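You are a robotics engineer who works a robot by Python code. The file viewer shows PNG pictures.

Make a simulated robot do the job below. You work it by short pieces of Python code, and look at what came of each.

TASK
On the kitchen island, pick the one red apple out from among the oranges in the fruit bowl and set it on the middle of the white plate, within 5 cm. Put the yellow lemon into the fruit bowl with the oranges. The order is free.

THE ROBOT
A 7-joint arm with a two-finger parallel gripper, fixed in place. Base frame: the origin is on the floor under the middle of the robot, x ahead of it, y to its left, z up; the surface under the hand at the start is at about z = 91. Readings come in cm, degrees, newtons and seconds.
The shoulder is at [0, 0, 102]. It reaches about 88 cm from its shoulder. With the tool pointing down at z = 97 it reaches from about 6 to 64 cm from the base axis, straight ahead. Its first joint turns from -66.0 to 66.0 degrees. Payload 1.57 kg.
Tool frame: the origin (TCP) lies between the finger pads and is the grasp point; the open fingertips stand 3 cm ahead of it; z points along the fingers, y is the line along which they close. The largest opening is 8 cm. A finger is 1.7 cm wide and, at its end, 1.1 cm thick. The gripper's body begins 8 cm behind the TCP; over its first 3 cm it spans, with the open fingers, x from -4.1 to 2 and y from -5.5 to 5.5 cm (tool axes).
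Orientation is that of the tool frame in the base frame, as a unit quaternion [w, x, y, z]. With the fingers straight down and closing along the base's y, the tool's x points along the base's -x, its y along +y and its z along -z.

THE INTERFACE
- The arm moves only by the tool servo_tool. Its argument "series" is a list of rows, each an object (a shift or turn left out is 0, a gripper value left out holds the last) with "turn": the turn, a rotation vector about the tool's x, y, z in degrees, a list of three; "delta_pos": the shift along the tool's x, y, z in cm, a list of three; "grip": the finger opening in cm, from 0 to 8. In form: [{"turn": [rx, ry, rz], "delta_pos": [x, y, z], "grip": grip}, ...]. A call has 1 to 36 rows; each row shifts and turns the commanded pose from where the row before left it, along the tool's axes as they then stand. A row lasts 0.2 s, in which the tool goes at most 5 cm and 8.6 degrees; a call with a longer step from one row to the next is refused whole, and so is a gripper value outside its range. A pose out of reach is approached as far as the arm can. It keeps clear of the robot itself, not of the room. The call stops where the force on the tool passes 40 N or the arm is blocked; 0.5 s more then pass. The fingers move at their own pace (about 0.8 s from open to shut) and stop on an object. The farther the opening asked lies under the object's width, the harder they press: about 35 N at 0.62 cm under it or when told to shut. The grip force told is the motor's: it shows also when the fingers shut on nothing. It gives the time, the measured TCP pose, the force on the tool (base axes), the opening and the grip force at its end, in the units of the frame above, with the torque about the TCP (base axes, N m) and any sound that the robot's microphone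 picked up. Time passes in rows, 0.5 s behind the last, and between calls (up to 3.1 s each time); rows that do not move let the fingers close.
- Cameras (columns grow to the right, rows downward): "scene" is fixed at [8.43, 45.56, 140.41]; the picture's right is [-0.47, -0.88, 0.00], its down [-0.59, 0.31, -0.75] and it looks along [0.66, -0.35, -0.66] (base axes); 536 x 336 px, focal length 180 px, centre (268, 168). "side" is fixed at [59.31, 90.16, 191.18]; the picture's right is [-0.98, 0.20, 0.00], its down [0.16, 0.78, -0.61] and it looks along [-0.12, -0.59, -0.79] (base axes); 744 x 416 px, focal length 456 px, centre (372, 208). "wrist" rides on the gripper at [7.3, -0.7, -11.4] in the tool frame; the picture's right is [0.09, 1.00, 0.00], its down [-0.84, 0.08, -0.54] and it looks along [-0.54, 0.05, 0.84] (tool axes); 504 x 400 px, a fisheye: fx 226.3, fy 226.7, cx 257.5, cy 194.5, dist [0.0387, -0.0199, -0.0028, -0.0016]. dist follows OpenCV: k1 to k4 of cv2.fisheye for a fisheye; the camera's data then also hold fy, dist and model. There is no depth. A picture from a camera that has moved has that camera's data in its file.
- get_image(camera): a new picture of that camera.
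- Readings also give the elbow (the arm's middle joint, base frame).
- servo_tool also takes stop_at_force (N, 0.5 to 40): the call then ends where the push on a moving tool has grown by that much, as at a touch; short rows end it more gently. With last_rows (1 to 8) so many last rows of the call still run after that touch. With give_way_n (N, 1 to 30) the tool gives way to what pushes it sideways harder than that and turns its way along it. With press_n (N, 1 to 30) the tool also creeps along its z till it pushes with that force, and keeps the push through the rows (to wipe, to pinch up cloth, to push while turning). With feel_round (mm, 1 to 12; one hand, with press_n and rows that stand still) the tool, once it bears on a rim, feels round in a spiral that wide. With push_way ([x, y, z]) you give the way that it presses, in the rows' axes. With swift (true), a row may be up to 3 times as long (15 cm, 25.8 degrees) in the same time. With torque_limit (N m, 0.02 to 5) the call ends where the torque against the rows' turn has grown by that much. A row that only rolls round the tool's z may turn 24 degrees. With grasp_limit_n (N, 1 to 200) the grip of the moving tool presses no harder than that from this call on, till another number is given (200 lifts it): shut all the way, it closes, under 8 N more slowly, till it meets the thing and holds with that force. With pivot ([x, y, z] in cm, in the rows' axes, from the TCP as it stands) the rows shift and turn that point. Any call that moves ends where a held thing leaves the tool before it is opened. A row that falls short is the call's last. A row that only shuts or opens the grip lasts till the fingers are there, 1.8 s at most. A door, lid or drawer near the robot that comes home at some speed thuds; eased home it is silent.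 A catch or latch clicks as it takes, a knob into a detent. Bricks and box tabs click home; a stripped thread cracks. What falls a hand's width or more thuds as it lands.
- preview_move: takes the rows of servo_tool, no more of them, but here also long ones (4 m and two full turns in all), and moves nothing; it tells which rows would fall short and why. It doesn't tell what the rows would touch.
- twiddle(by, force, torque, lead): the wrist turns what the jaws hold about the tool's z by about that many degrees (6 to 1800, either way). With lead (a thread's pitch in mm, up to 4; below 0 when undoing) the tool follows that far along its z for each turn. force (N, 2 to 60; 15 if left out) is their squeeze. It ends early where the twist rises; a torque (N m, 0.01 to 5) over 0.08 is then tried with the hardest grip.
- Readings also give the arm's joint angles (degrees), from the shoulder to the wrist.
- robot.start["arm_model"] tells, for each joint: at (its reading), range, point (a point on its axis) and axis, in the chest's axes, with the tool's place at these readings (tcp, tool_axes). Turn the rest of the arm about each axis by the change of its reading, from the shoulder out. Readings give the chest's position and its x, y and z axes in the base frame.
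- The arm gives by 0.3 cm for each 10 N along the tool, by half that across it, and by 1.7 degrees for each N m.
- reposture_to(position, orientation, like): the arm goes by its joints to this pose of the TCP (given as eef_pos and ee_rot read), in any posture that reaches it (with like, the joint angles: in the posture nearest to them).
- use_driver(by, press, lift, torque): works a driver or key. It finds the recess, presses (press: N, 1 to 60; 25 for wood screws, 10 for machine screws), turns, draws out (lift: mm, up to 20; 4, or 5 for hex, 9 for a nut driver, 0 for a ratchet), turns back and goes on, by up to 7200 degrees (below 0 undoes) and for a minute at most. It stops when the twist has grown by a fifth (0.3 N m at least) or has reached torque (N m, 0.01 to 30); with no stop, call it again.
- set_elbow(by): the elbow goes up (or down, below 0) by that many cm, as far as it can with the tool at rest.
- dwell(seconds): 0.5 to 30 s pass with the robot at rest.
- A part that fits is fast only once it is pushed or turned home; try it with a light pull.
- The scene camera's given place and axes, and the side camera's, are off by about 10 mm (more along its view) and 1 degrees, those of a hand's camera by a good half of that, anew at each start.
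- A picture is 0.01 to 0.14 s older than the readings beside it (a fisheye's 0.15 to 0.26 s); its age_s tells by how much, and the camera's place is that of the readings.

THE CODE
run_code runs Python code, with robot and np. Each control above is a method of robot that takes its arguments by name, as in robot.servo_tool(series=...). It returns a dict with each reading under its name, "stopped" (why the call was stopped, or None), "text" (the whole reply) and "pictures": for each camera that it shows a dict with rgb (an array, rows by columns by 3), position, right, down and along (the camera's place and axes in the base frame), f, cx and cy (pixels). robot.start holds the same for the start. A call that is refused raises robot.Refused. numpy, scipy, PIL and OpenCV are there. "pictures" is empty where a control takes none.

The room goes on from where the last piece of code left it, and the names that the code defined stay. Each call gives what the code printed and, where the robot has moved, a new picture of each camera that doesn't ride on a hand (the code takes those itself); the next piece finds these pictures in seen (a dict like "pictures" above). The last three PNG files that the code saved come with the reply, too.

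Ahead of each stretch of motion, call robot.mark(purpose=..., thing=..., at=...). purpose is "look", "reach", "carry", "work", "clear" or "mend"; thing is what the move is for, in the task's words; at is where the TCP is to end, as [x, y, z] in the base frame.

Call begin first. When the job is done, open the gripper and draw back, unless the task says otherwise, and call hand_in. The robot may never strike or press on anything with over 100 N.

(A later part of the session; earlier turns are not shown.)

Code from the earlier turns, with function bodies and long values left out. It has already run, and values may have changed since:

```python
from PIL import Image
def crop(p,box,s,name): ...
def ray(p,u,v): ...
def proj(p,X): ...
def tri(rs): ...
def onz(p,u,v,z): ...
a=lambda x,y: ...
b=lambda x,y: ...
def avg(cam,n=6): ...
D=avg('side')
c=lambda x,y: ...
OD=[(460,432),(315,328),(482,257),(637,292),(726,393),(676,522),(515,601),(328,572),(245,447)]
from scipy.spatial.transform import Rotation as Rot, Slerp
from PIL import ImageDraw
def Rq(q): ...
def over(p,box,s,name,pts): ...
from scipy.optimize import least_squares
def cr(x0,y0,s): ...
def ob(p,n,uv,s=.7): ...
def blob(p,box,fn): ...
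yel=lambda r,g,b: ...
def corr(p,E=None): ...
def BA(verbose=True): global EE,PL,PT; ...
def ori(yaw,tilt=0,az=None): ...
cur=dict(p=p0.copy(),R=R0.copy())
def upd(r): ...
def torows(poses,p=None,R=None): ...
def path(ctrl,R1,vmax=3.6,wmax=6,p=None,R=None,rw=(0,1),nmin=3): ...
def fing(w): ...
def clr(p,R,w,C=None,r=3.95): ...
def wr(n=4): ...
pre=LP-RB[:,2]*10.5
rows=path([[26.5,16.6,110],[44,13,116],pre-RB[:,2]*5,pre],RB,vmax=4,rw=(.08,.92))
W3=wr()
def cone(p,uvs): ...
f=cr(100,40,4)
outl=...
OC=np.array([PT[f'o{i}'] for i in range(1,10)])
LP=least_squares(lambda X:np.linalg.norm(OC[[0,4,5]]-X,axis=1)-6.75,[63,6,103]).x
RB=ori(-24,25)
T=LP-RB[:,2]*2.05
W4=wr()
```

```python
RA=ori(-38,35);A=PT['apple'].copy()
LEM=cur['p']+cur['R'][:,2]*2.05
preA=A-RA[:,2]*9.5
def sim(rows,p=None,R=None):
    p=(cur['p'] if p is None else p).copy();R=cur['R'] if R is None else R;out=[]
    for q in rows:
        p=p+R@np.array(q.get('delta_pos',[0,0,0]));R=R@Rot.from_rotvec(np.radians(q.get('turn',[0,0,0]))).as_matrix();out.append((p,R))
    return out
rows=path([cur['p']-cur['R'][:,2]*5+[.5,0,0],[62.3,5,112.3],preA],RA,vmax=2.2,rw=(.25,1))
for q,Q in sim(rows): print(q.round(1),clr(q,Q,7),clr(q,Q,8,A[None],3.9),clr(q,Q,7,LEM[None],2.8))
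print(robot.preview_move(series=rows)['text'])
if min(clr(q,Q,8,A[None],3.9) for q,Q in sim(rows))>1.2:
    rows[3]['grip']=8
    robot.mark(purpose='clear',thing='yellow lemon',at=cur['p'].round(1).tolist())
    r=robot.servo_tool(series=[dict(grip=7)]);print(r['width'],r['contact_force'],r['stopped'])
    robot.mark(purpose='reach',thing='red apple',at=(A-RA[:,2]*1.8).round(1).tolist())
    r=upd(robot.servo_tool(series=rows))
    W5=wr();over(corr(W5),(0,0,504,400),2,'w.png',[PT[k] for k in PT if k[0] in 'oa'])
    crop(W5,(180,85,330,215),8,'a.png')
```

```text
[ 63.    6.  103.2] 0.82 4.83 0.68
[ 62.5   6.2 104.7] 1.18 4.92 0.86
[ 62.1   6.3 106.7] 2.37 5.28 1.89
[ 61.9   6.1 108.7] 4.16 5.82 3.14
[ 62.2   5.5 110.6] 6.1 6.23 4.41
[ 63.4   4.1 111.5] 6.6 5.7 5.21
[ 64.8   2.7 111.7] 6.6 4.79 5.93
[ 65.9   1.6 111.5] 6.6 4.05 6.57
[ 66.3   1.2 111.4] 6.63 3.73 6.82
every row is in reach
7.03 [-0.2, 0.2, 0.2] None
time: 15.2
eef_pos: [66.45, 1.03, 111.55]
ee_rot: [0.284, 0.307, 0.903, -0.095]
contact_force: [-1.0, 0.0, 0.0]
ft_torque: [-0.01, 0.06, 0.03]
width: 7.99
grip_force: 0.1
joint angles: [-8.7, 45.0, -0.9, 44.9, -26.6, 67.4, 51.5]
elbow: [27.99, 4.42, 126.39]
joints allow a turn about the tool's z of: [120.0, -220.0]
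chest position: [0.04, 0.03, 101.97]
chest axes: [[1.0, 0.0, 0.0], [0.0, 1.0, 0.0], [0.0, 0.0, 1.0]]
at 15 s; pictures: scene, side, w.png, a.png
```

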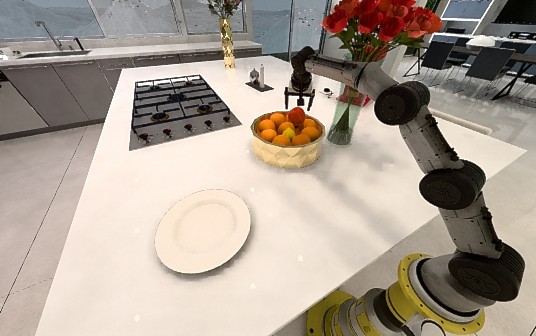

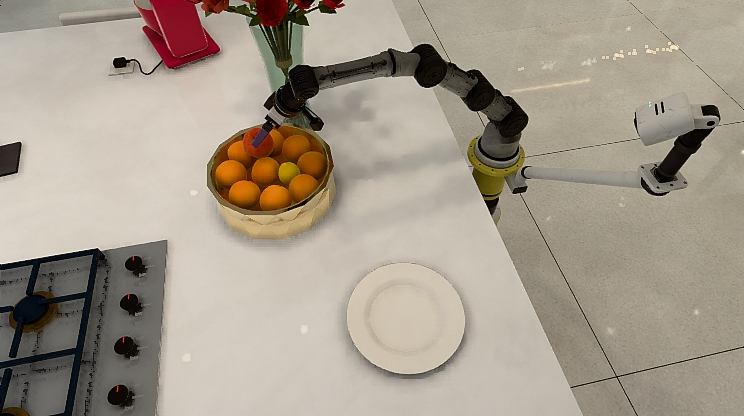

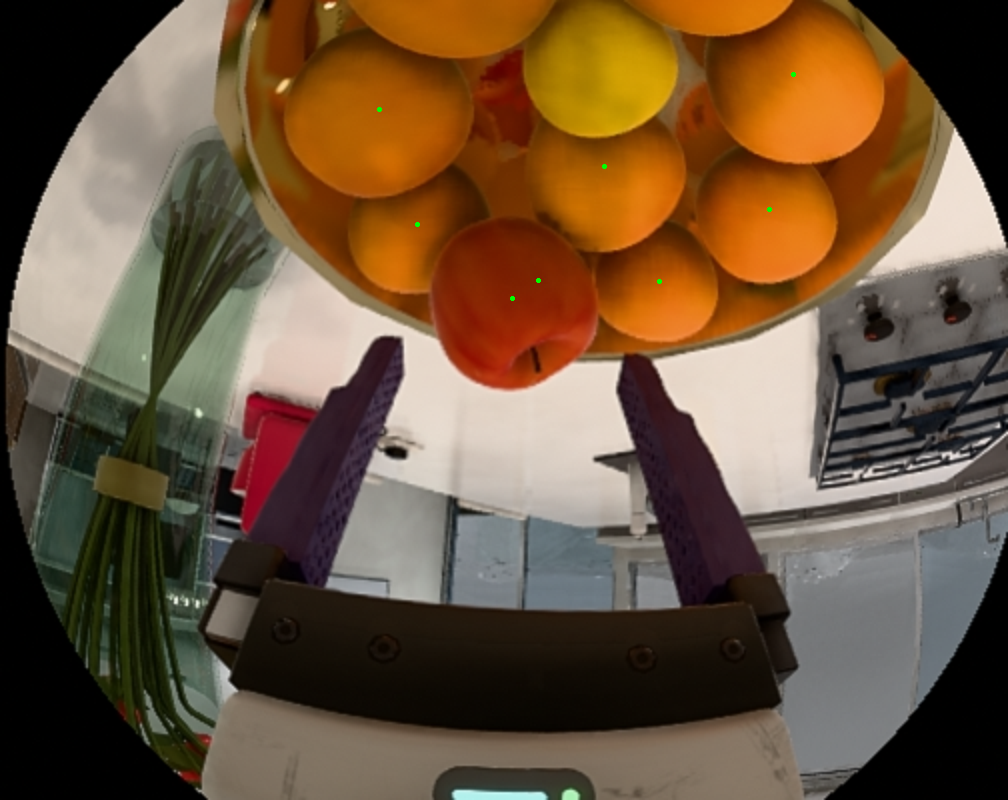

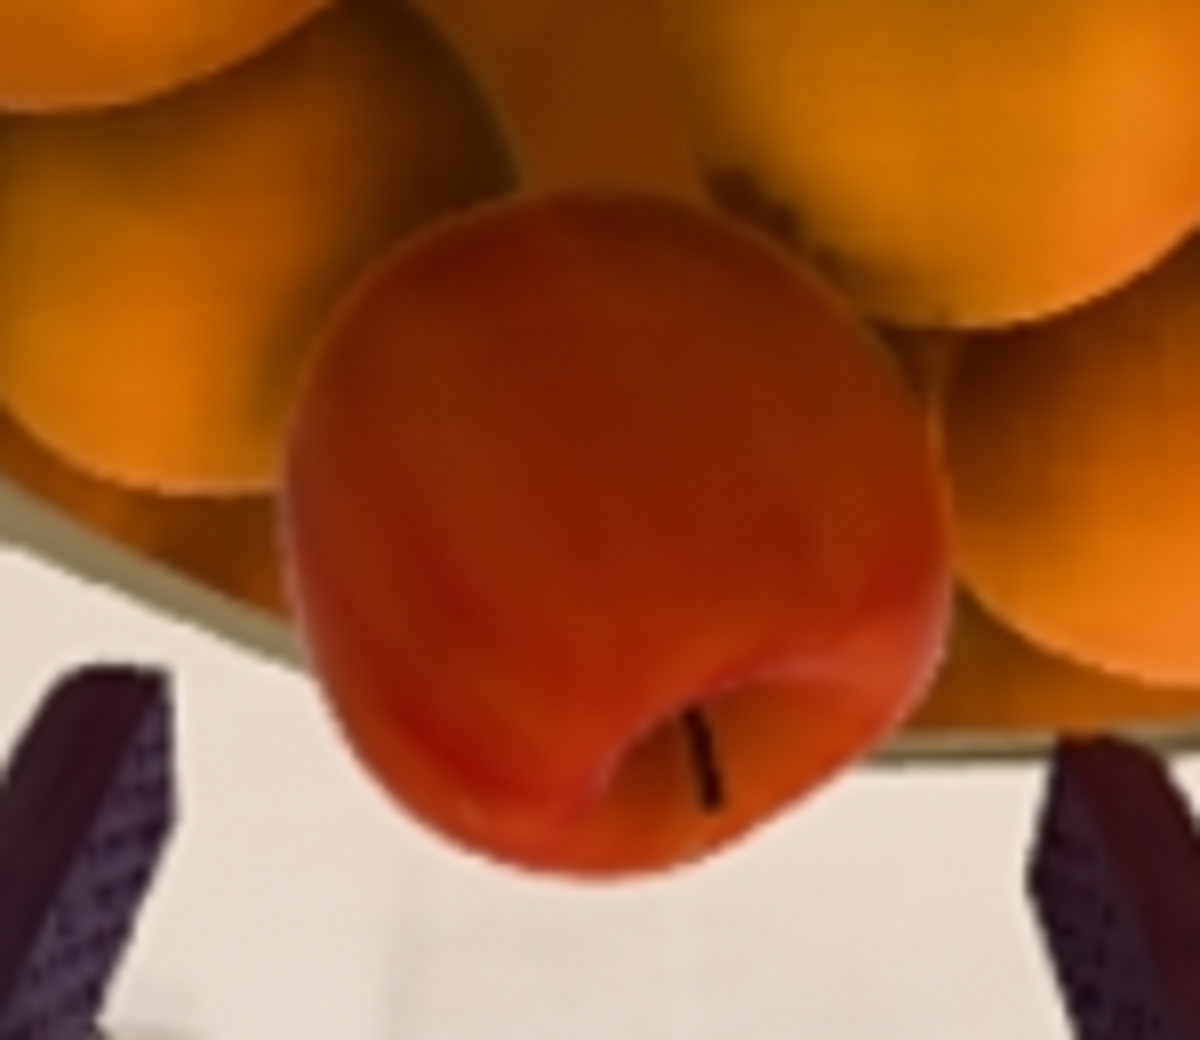

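```python
f=cr(180,85,8)
ao=[(281,500),(292,420),(325,335),(400,250),(500,200),(600,184),(700,202),(790,255),(870,335),(925,430),(948,520),(952,590),(938,670),(890,738),(800,806),(700,864),(600,884),(500,866),(410,822),(340,735),(300,630),(284,560)]
ao=[f(*q) for q in ao]
uv,al,n=cone(W5,ao);ob(W5,'apple',uv,1.2);print(uv,np.degrees(al))
g=cr(0,0,2)
for i,q in {4:[(285,118),(310,170),(378,197),(445,168),(472,112),(315,52)],7:[(705,70),(735,135),(808,163),(865,138),(884,85),(855,20)],8:[(696,210),(720,262),(772,283),(820,260),(836,218),(715,162)],9:[(597,300),(620,328),(662,341),(703,323),(717,288),(695,236)],1:[(527,170),(545,225),(600,251),(660,227),(685,170),(665,124)],3:[(349,235),(370,278),(410,293),(355,205),(460,175),(487,212)]}.items():
    u_,a_,_=cone(W5,[g(*t) for t in q]);ob(W5,f'o{i}',u_,1.2)
BA(False);print(EE['wrist'],PT['apple'],PL)
A=PT['apple'];Wc=corr(W5);Rt=cur['R'];pt=cur['p']
print('dist',np.linalg.norm(A-Wc['position']),'diam',2*np.sin(al)*np.linalg.norm(A-Wc['position']),'in tool',Rt.T@(A-pt))
sil=[]
for q in ao:
    o,d=ray(Wc,*q);sil.append(Rt.T@(o+d*((A-o)@d)-pt))
sil=np.array(sil)
cam_t=Rt.T@(Wc['position']-pt);v=Rt.T@(A-Wc['position']);v/=np.linalg.norm(v);print(cam_t,v)
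for ang in(-30,-20,-10,0,10,20,30):
    e=Rot.from_rotvec(v*np.radians(ang)).apply([0,1,0]);s=sil@e;print(ang,(Rt@e).round(2),s.min().round(2),s.max().round(2),np.ptp(s).round(2),sil[s.argmin()].round(1),sil[s.argmax()].round(1))
for q in [f(172,745),f(1042,812)]:
    o,d=ray(Wc,*q);o=Rt.T@(o-pt);d=Rt.T@d;print('tip',(o+d*(3-o[2])/d[2]).round(2))
PT['o2']=onz(corr(D),*b(*OD[1]),np.mean([PT[f'o{i}'][2] for i in range(3,10)]))
OC=np.array([PT[f'o{i}'] for i in range(1,10)])
print([clr(A-RA[:,2]*d,RA,8) for d in(2.2,2,1.5,1,0)])
print('stem top',tri([ray(Wc,*f(712,805)),ray(corr(D),*cr(235,120,18)(328,305)),ray(corr(W4),*g(430,600))]),'stem low',tri([ray(Wc,*f(690,712)),ray(corr(D),*cr(235,120,18)(365,350))]))
```

```text
[255.91676988 151.46422031] 10.71658408801552
[ 0.32584058 -0.55062155 -0.28761043  0.99007838 -0.45211018  0.31834872] [ 70.65290299  -2.17263303 103.86432811] [42.20269415 48.87599775 92.35762357 13.60624012]
dist 22.077135641926752 diam 8.210531865182599 in tool [ 5.75875999e-02 -3.53238866e-03  9.32670765e+00]
[  7.94109222  -0.41608169 -11.29076252] [-0.35708911  0.01868672  0.93388339]
-30 [ 0.31  0.86 -0.41] -2.25 5.56 7.81 [-2.1 -3.1  7.7] [1.8 3.6 9.2]
-20 [ 0.42  0.86 -0.28] -2.72 5.03 7.76 [-1.  -3.6  8.2] [1.8 3.6 9.2]
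-10 [ 0.52  0.84 -0.14] -3.32 4.54 7.86 [-0.3 -3.9  8.5] [0.8 3.9 8.7]
0 [0.61 0.79 0.  ] -3.95 4.04 7.99 [ 0.4 -3.9  8.8] [0.1 4.  8.4]
10 [0.68 0.72 0.15] -4.59 3.53 8.12 [ 1.3 -3.9  9.1] [-0.8  4.   8. ]
20 [0.72 0.63 0.28] -5.2 3.01 8.21 [ 2.3 -3.6  9.4] [-0.8  4.   8. ]
30 [0.75 0.51 0.41] -5.79 2.4 8.19 [ 2.3 -3.6  9.4] [-1.6  3.5  7.8]
tip [ 0.15 -3.95  3.  ]
tip [0.13 4.03 3.  ]
[0.95, 0.76, 0.29, -0.17, -1.05]
stem top (array([ 71.41,  -1.05, 107.31]), [0.15, 0.1, 0.05]) stem low (array([ 71.07,  -1.14, 106.3 ]), [0.13, 0.13])
at 15 s; pictures: none, as the robot has not moved
```

```python
from scipy.ndimage import map_coordinates, gaussian_filter1d
def trace(p,init,rng=2.0,n=72):
    init=np.array(init);c0=init.mean(0);an=np.arctan2(*(init-c0).T[::-1]);rr=np.linalg.norm(init-c0,axis=1)
    th=np.linspace(-np.pi,np.pi,n,endpoint=False);r0=np.interp(th,an,rr,period=2*np.pi);im=p['rgb'].astype(float);out=[]
    for t,r_ in zip(th,r0):
        rs=np.arange(r_-rng,r_+rng,.05);pr=0
        for dt in(-.02,0,.02):
            pr=pr+np.array([map_coordinates(im[...,k],[c0[1]+rs*np.sin(t+dt),c0[0]+rs*np.cos(t+dt)],order=1) for k in range(3)])
        gr=np.linalg.norm(gaussian_filter1d(pr,10,axis=1,order=1,mode='nearest')*np.array([.5,1,.5])[:,None],axis=0);out.append(rs[gr.argmax()])
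    out=np.array(out);B=np.column_stack([np.ones(n)]+[fn(k*th) for k in range(1,8) for fn in(np.cos,np.sin)])
    co=least_squares(lambda x:B@x-out,np.linalg.lstsq(B,out,rcond=None)[0],loss='soft_l1',f_scale=.2).x;r_=B@co
    return np.c_[c0[0]+r_*np.cos(th),c0[1]+r_*np.sin(th)]
def drawuv(p,box,s,name,uvs):
    im=Image.fromarray(p['rgb']).crop(box); im=im.resize((im.width*s,im.height*s),Image.BICUBIC);d=ImageDraw.Draw(im)
    for u in uvs:
        u=(u+.5-np.array(box[:2]))*s;d.ellipse([u[0]-2,u[1]-2,u[0]+2,u[1]+2],fill=(0,255,0))
    im.save(name)
t5=trace(W5,ao)
h=cr(235,120,18);td=trace(D,[h(*q) for q in[(147,400),(170,280),(260,190),(400,140),(550,190),(650,285),(697,420),(665,565),(570,650),(440,675),(300,640),(190,550)]],1.5)
drawuv(W5,(200,95,310,205),9,'w.png',t5);drawuv(D,(235,120,285,170),18,'b.png',td)
def widths(p,uvs,A):
    q=corr(p);v=A-q['position'];d=np.linalg.norm(v);v/=d;ds=np.array([ray(q,*u)[1] for u in uvs])
    e0=np.cross(v,[0,0,1.]);e0/=np.linalg.norm(e0)
    for ang in range(-90,90,10):
        e=Rot.from_rotvec(v*np.radians(ang)).apply(-e0);s=d*np.sin(np.arctan2(ds@e,ds@v));print(ang,e.round(2),np.ptp(s).round(2),((s.max()+s.min())/2).round(2))
widths(W5,t5,A);print();widths(D,td,A)
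```

```text
-90 [-0.45  0.33 -0.83] 8.3 -0.05
-80 [-0.34  0.47 -0.81] 8.28 -0.06
-70 [-0.23  0.59 -0.78] 8.26 -0.08
-60 [-0.1   0.69 -0.72] 8.22 -0.1
-50 [ 0.03  0.77 -0.63] 8.15 -0.11
-40 [ 0.16  0.83 -0.53] 8.08 -0.07
-30 [ 0.28  0.87 -0.41] 7.98 0.0
-20 [ 0.4   0.87 -0.28] 7.95 0.03
-10 [ 0.5   0.85 -0.14] 8.06 0.02
0 [0.59 0.81 0.  ] 8.19 0.05
10 [0.66 0.74 0.14] 8.25 0.09
20 [0.71 0.65 0.28] 8.25 0.12
30 [0.74 0.53 0.41] 8.32 0.06
40 [0.74 0.41 0.53] 8.34 -0.04
50 [0.73 0.27 0.63] 8.28 -0.14
60 [0.69 0.12 0.72] 8.31 -0.13
70 [ 0.63 -0.03  0.78] 8.37 -0.06
80 [ 0.55 -0.19  0.81] 8.35 0.01

-90 [-0.09  0.68 -0.73] 8.07 0.17
-80 [ 0.09  0.69 -0.72] 8.05 0.15
-70 [ 0.26  0.68 -0.69] 8.01 0.16
-60 [ 0.42  0.65 -0.63] 7.88 0.18
-50 [ 0.57  0.6  -0.56] 7.69 0.18
-40 [ 0.7   0.53 -0.47] 7.62 0.11
-30 [ 0.82  0.45 -0.37] 7.79 0.13
-20 [ 0.9   0.35 -0.25] 7.9 0.14
-10 [ 0.96  0.24 -0.13] 7.94 0.12
0 [0.99 0.13 0.  ] 7.91 0.07
10 [0.99 0.01 0.13] 7.85 -0.02
20 [ 0.96 -0.11  0.25] 7.99 -0.03
30 [ 0.9  -0.23  0.37] 8.22 -0.06
40 [ 0.82 -0.34  0.47] 8.38 -0.11
50 [ 0.7  -0.44  0.56] 8.46 -0.17
60 [ 0.57 -0.52  0.63] 8.41 -0.22
70 [ 0.42 -0.59  0.69] 8.27 -0.27
80 [ 0.26 -0.65  0.72] 8.14 -0.25
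at 15 s; pictures: w.png, b.png
```

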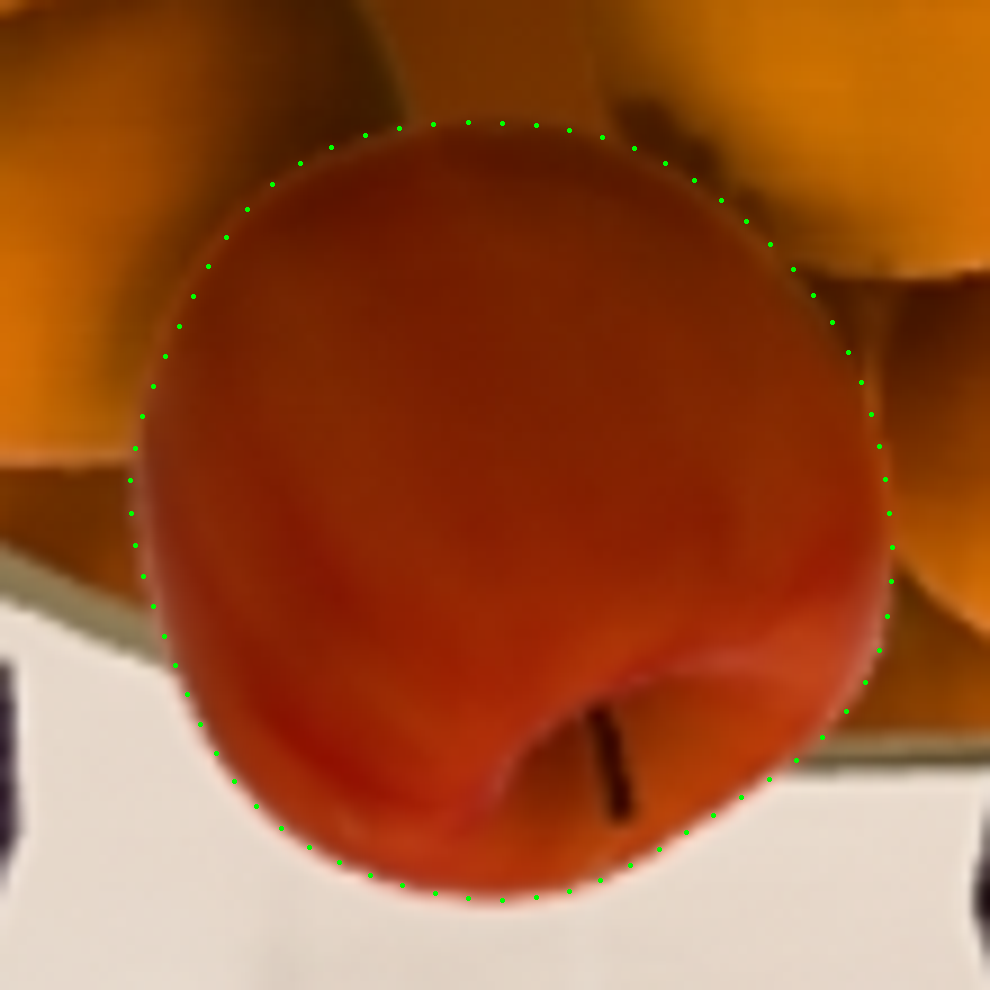

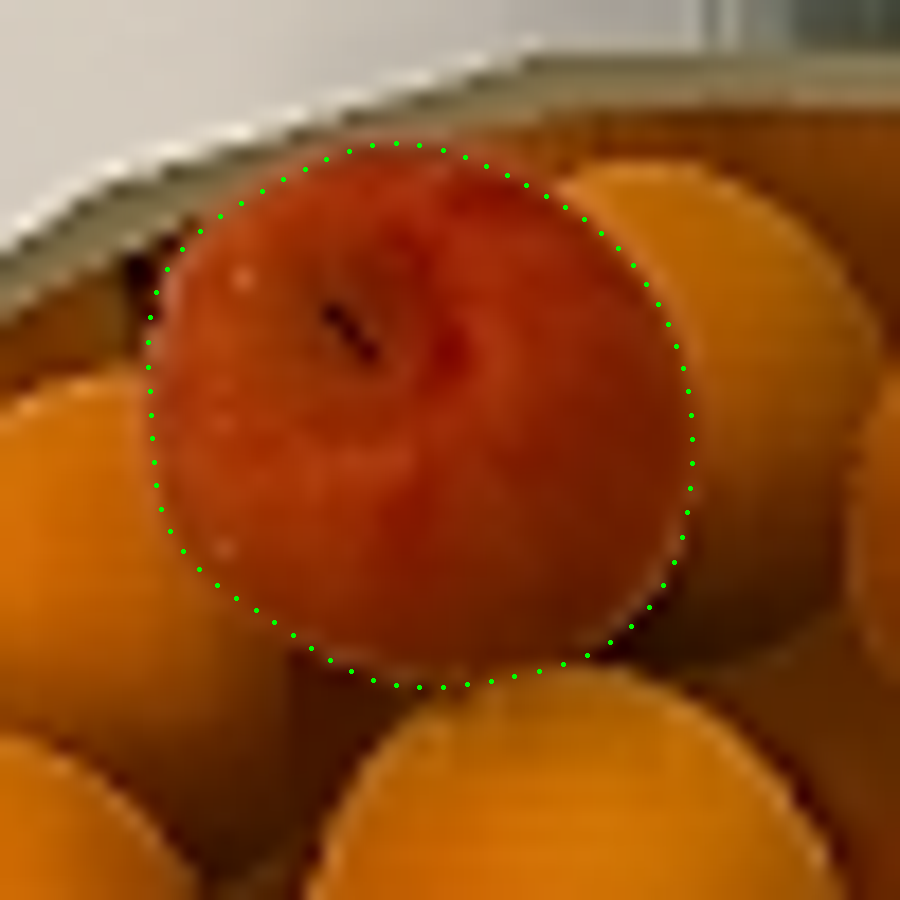

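```python
def ori2(az,el,t):
    az,el,t=np.radians([az,el,t]);y=np.array([np.cos(az)*np.cos(el),np.sin(az)*np.cos(el),np.sin(el)])
    hh=np.array([np.sin(az),-np.cos(az),0]);dn=np.cross(y,hh);z=np.sin(t)*hh+np.cos(t)*dn
    return np.column_stack([np.cross(y,z),y,z])
D5=avg('side');D5['cam']='side'
LEM=tri([ray(Wc,300,33),ray(corr(D5),288.5,171.5)]);print('lemon',LEM);LEM=LEM[0]
cz=np.array([-.54,.05,.84]);cx_=np.array([.09,1,0]);cy_=np.array([-.84,.08,-.54])
camb=np.array([cam_t+i*cx_*2.2+j*cy_*1.7+k*cz for i in(-1,1) for j in(-1,1) for k in(0.3,-3.3)])
body=np.array([[x,y,z] for x in(-4.1,2) for y in np.linspace(-6.5,6.5,7) for z in(-8,-11)])
for az,el,t in[(45,-20,50),(50,-20,45),(50,-20,48),(55,-20,42),(55,-20,46),(60,-20,42),(55,-22,46)]:
    R=ori2(az,el,t);T=A-R[:,2]*1.5;wv=T-R[:,2]*22.1
    cb=T+camb@R.T;bb=T+body@R.T
    print((az,el,t),'wrist',np.linalg.norm(wv-[0,0,102]).round(1),'fing',[clr(A-R[:,2]*d,R,8) for d in(2,1.5,1)],'cam',cb[cb[:,2].argmin()].round(1),'body',bb[bb[:,2].argmin()].round(1),'lem',(np.linalg.norm(np.r_[cb,bb]-LEM,axis=1).min()-3).round(1),robot.preview_move(series=torows([(A-R[:,2]*5.5,R),(T,R),(T+[-1.5,1,4],R),(T+[-6,4,9],R)]))['text'])
```

```text
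lemon (array([63.91,  6.07, 99.53]), [0.05, 0.05])
(45, -20, 50) wrist 65.2 fing [1.38, 1.36, 0.97] cam [ 61.3   9.6 103.5] body [ 70.    9.3 105.9] lem 2.9 every row is in reach
(50, -20, 45) wrist 65.3 fing [1.09, 1.1, 1.09] cam [ 60.6   9.  104.8] body [ 69.5   9.1 106.6] lem 3.8 every row is in reach
(50, -20, 48) wrist 64.3 fing [1.09, 1.1, 1.09] cam [ 60.4   8.8 104. ] body [ 69.2   9.2 106.2] lem 3.3 every row is in reach
(55, -20, 42) wrist 64.9 fing [0.79, 0.79, 0.81] cam [ 59.9   8.2 105.5] body [ 68.9   8.9 107. ] lem 4.5 every row is in reach
(55, -20, 46) wrist 63.6 fing [0.82, 0.82, 0.82] cam [ 59.6   8.  104.5] body [ 68.4   9.  106.5] lem 3.9 every row is in reach
(60, -20, 42) wrist 63.7 fing [0.51, 0.51, 0.51] cam [ 59.    7.3 105.5] body [ 67.9   8.7 107. ] lem 4.8 every row is in reach
(55, -22, 46) wrist 63.9 fing [0.69, 0.71, 0.69] cam [ 59.6   8.  104.5] body [ 68.5   9.1 106.2] lem 3.8 every row is in reach
at 15 s; pictures: scene, side
```

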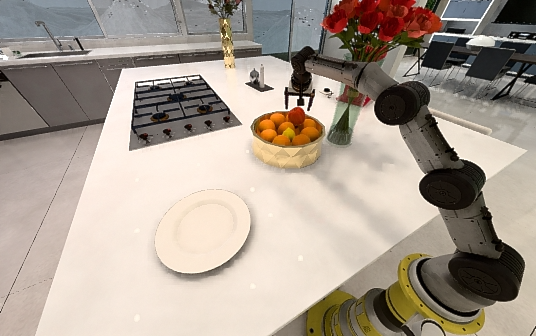

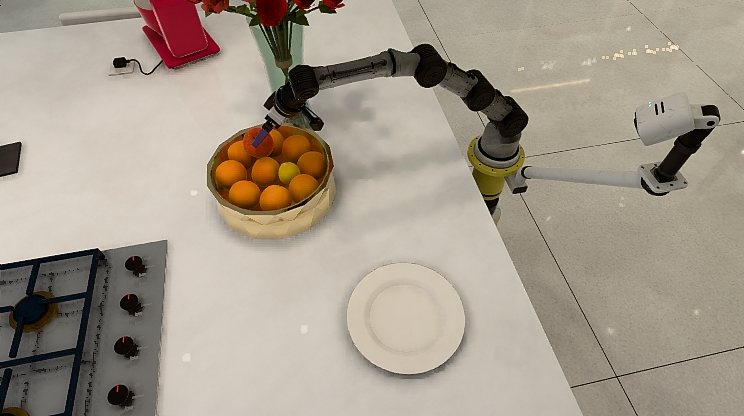

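```python
RA=ori2(50,-20,45)
Tp=A-RA[:,2]*6.0
rows=path([A-RA[:,2]*8.5+[0,-.8,1.0],Tp],RA,vmax=1.6,wmax=5)
print([clr(q,Q,8,A[None],4.1) for q,Q in sim(rows)],robot.preview_move(series=rows)['text'])
assert min(clr(q,Q,8,A[None],4.1) for q,Q in sim(rows))>.6
robot.mark(purpose='reach',thing='red apple',at=(A-RA[:,2]*1.5).round(1).tolist())
r=upd(robot.servo_tool(series=rows))
W6=wr();over(corr(W6),(0,0,504,400),2,'w.png',[PT[k] for k in PT if k[0] in 'oa'])
crop(W6,(180,100,330,240),8,'a.png')
D6=avg('side');D6['cam']='side'
over(corr(D6),(190,70,380,250),5,'b.png',list(cur['p']+np.r_[camb]@cur['R'].T))
```

```text
[3.2, 2.69, 2.12, 1.57, 1.09, 0.9] every row is in reach
time: 16.8
eef_pos: [68.36, 1.68, 107.86]
ee_rot: [0.298, 0.25, 0.877, -0.282]
contact_force: [0.5, 0.3, -1.3]
ft_torque: [-0.02, -0.03, -0.03]
width: 7.99
grip_force: 0.0
joint angles: [-14.8, 58.8, -2.4, 33.1, -47.3, 78.3, 51.5]
elbow: [31.7, 8.53, 119.53]
joints allow a turn about the tool's z of: [120.0, -220.0]
chest position: [0.04, 0.03, 101.97]
chest axes: [[1.0, 0.0, 0.0], [0.0, 1.0, 0.0], [0.0, 0.0, 1.0]]
at 17 s; pictures: scene, side, w.png, a.png, b.png
```

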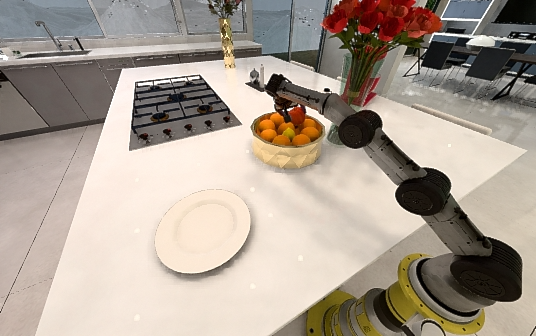

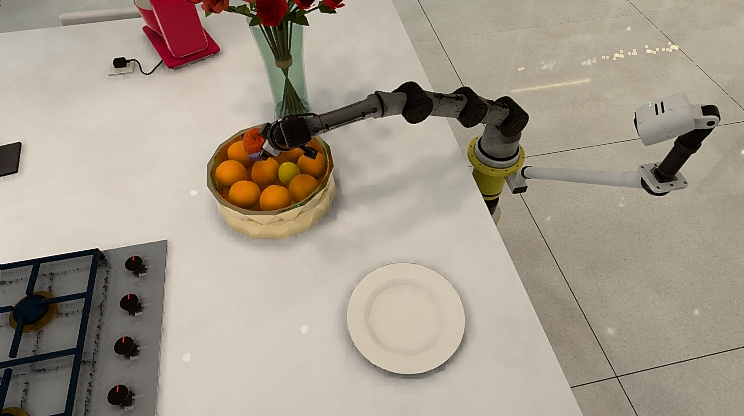

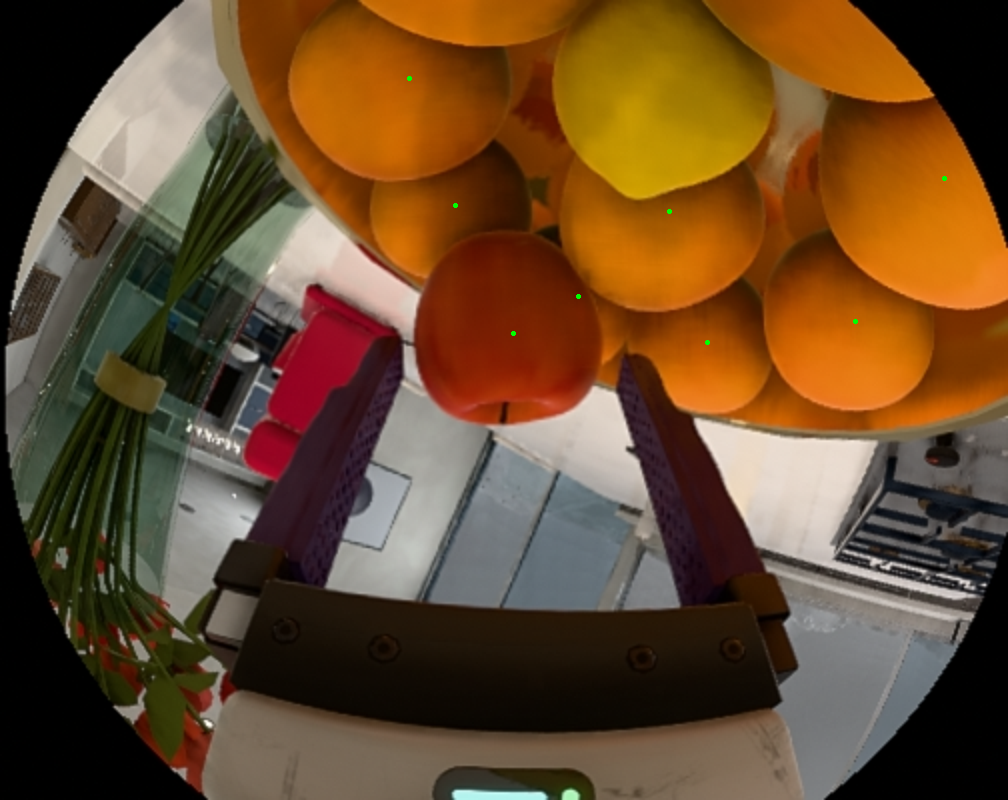

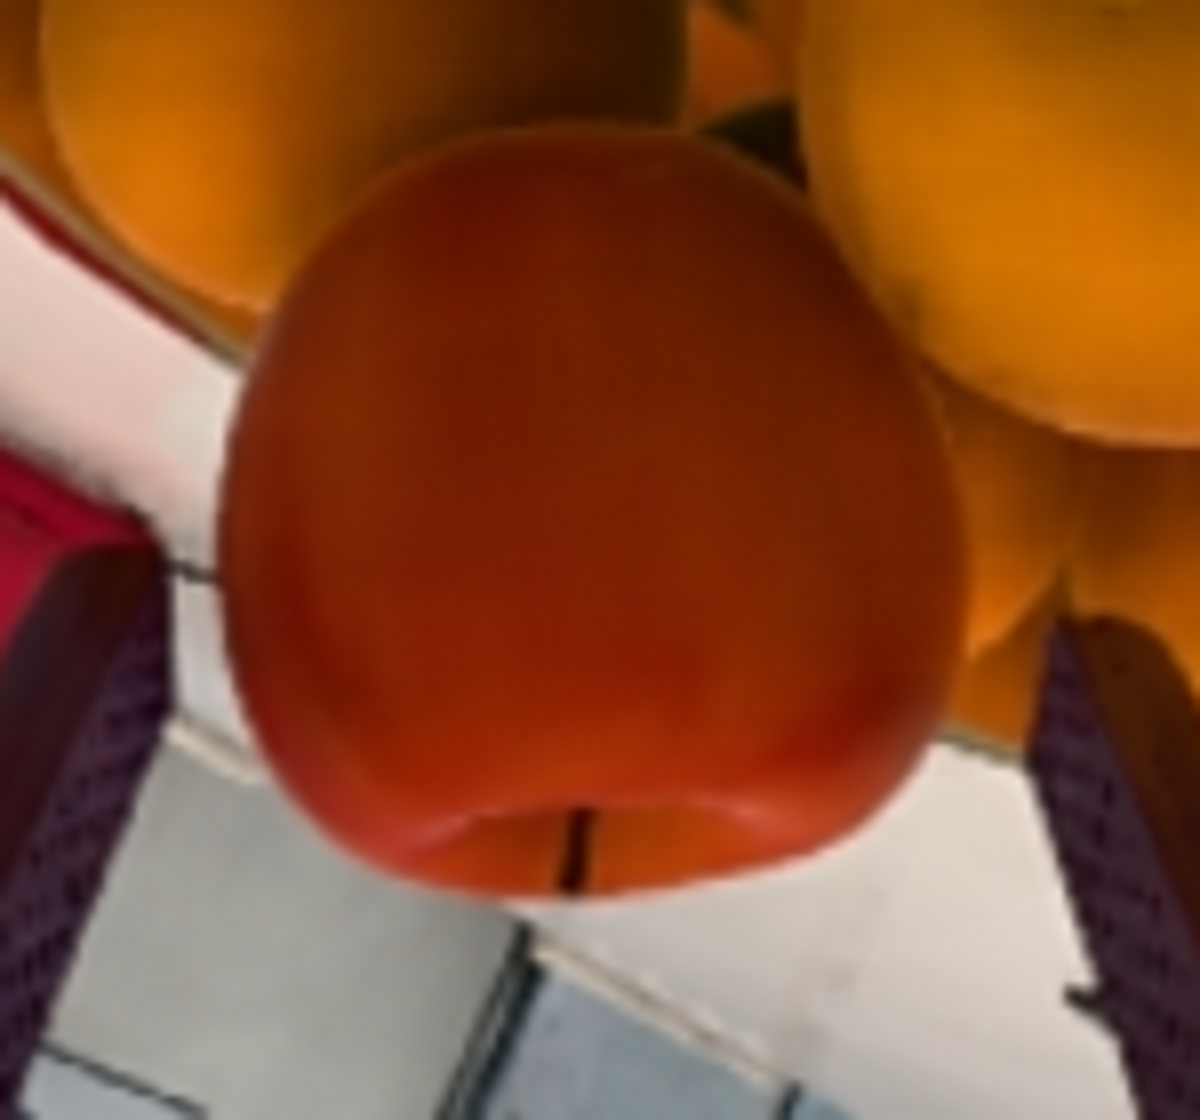

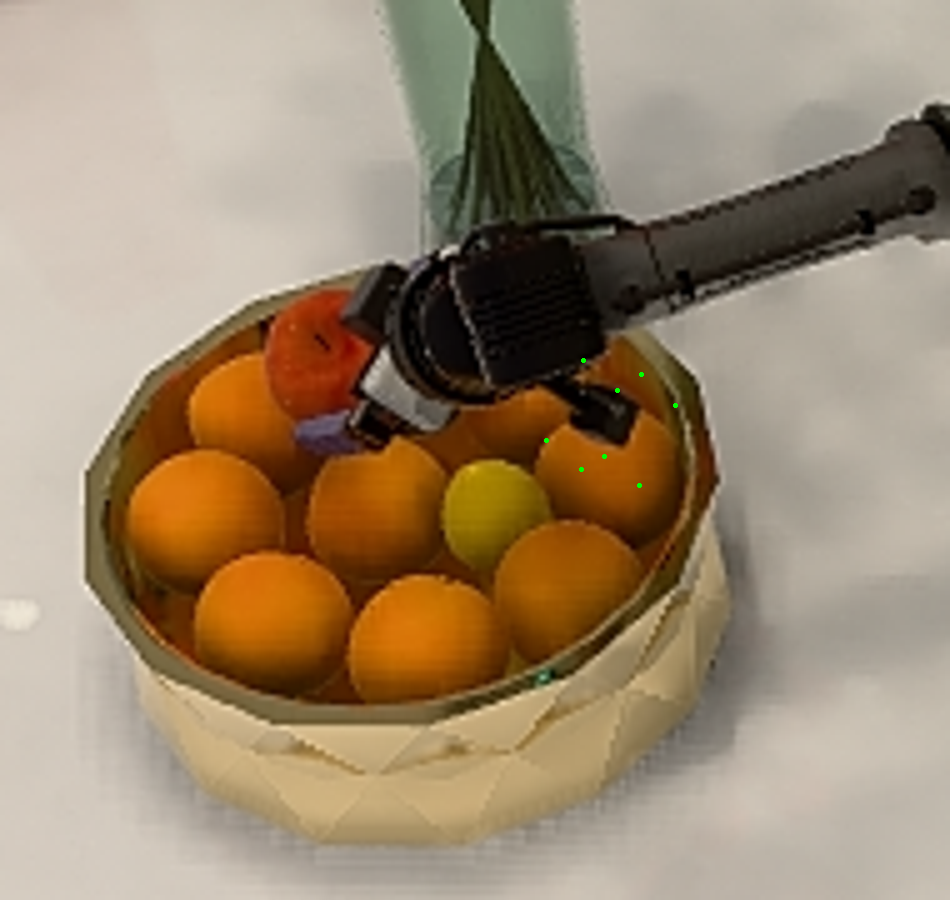

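```python
f=cr(180,100,8)
a6=[f(*q) for q in[(218,530),(240,390),(290,280),(380,180),(480,133),(590,120),(700,135),(805,195),(900,340),(950,460),(968,590),(940,730),(850,830),(700,882),(570,898),(400,880),(290,780),(232,650)]]
t6=trace(W6,a6);drawuv(W6,(195,105,315,220),8,'w.png',t6)
uv6,al6,_=cone(W6,t6);uv5,al5,_=cone(W5,t5)
print(np.degrees([al5,al6]))
Wc=corr(W6);Rt=cur['R'];pt=cur['p']
print(np.linalg.norm(A-Wc['position']),2*np.sin(al6)*np.linalg.norm(A-Wc['position']))
A2,e=tri([ray(corr(W5),*uv5),ray(Wc,*uv6)]);print(A2,e,Rt.T@(A2-pt),Rt.T@(A-pt))
o,d=ray(Wc,*uv6);o=Rt.T@(o-pt);d=Rt.T@d
ds=np.array([Rt.T@ray(Wc,*u)[1] for u in t6])
for zz in(5.4,5.8,6.2):
    dist=(zz-o[2])/d[2];C=o+d*dist
    e=np.array([0,1.,0]);e-=d*(e@d);e/=np.linalg.norm(e);s=dist*np.sin(np.arctan2(ds@e,ds@d))
    print(C.round(2),(C[1]+s.min()).round(2),(C[1]+s.max()).round(2),np.ptp(s).round(2),[(o+ds[k]*dist*(ds[k]@d)).round(1) for k in(s.argmin(),s.argmax())])
widths(W6,t6,A)
```

```text
[10.68491176 12.17422763]
19.124222027331726 8.066027753503231
[ 70.24  -2.   104.09] [0.12, 0.12] [ 0.19593611 -0.19118042  5.58701701] [0.01108249 0.01369277 6.00543662]
[ 0.38 -0.27  5.4 ] -3.99 3.61 7.6 [array([ 0.4, -3.9,  4.6]), array([0.3, 3.5, 4.4])]
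[ 0.2  -0.26  5.8 ] -4.07 3.71 7.78 [array([ 0.2, -4. ,  5. ]), array([0.2, 3.6, 4.8])]
[ 0.01 -0.26  6.2 ] -4.15 3.81 7.96 [array([ 0. , -4.1,  5.4]), array([-0. ,  3.7,  5.2])]
-90 [-0.23  0.24 -0.94] 8.34 -0.0
-80 [-0.1   0.36 -0.93] 8.3 -0.11
-70 [ 0.03  0.46 -0.89] 8.18 -0.23
-60 [ 0.16  0.55 -0.82] 7.98 -0.32
-50 [ 0.28  0.63 -0.72] 7.84 -0.37
-40 [ 0.4   0.69 -0.61] 7.82 -0.31
-30 [ 0.51  0.72 -0.47] 7.84 -0.24
-20 [ 0.6   0.74 -0.32] 7.9 -0.18
-10 [ 0.67  0.73 -0.16] 8.01 -0.14
0 [0.72 0.7  0.  ] 8.13 -0.12
10 [0.75 0.64 0.16] 8.23 -0.12
20 [0.75 0.57 0.32] 8.29 -0.15
30 [0.74 0.48 0.47] 8.29 -0.18
40 [0.7  0.38 0.61] 8.22 -0.23
50 [0.64 0.26 0.72] 8.12 -0.27
60 [0.56 0.14 0.82] 8.06 -0.29
70 [0.46 0.01 0.89] 8.18 -0.21
80 [ 0.35 -0.11  0.93] 8.29 -0.11
at 17 s; pictures: w.png
```

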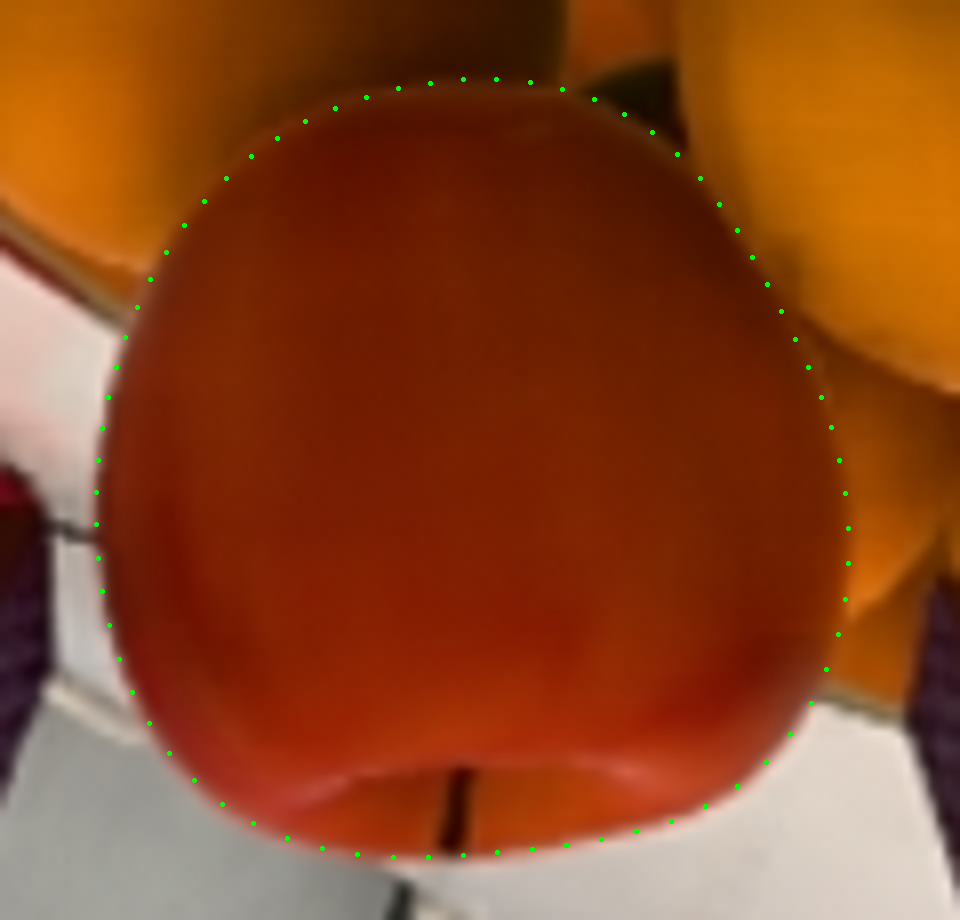

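```python
rows=[dict(delta_pos=[.1,-.14,.2]),dict(delta_pos=[.08,-.08,.3])]+[dict(delta_pos=[0,0,.5])]*8+[dict(delta_pos=[0,0,.2])]
robot.mark(purpose='reach',thing='red apple',at=sim(rows)[-1][0].round(1).tolist())
r=upd(robot.servo_tool(series=rows,stop_at_force=5))
print(Rt.T@(cur['p']-pt))
W7=wr();over(corr(W7),(0,0,504,400),2,'w.png',[PT[k] for k in PT if k[0] in 'oa'])
crop(W7,(160,110,350,280),6,'a.png')
crop(avg('scene'),(240,70,350,170),9,'b.png')
```

```text
time: 19.4
eef_pos: [69.81, -1.59, 104.59]
ee_rot: [0.299, 0.249, 0.877, -0.281]
contact_force: [-0.6, -0.4, -0.6]
ft_torque: [0.0, 0.0, 0.01]
width: 7.99
grip_force: 0.0
joint angles: [-11.6, 60.1, -0.7, 33.9, -47.5, 73.3, 52.2]
elbow: [32.61, 6.72, 118.28]
joints allow a turn about the tool's z of: [120.0, -220.0]
chest position: [0.04, 0.03, 101.97]
chest axes: [[1.0, 0.0, 0.0], [0.0, 1.0, 0.0], [0.0, 0.0, 1.0]]
[ 0.27482905 -0.33130372  4.8273188 ]
at 19 s; pictures: scene, side, w.png, a.png, b.png
```

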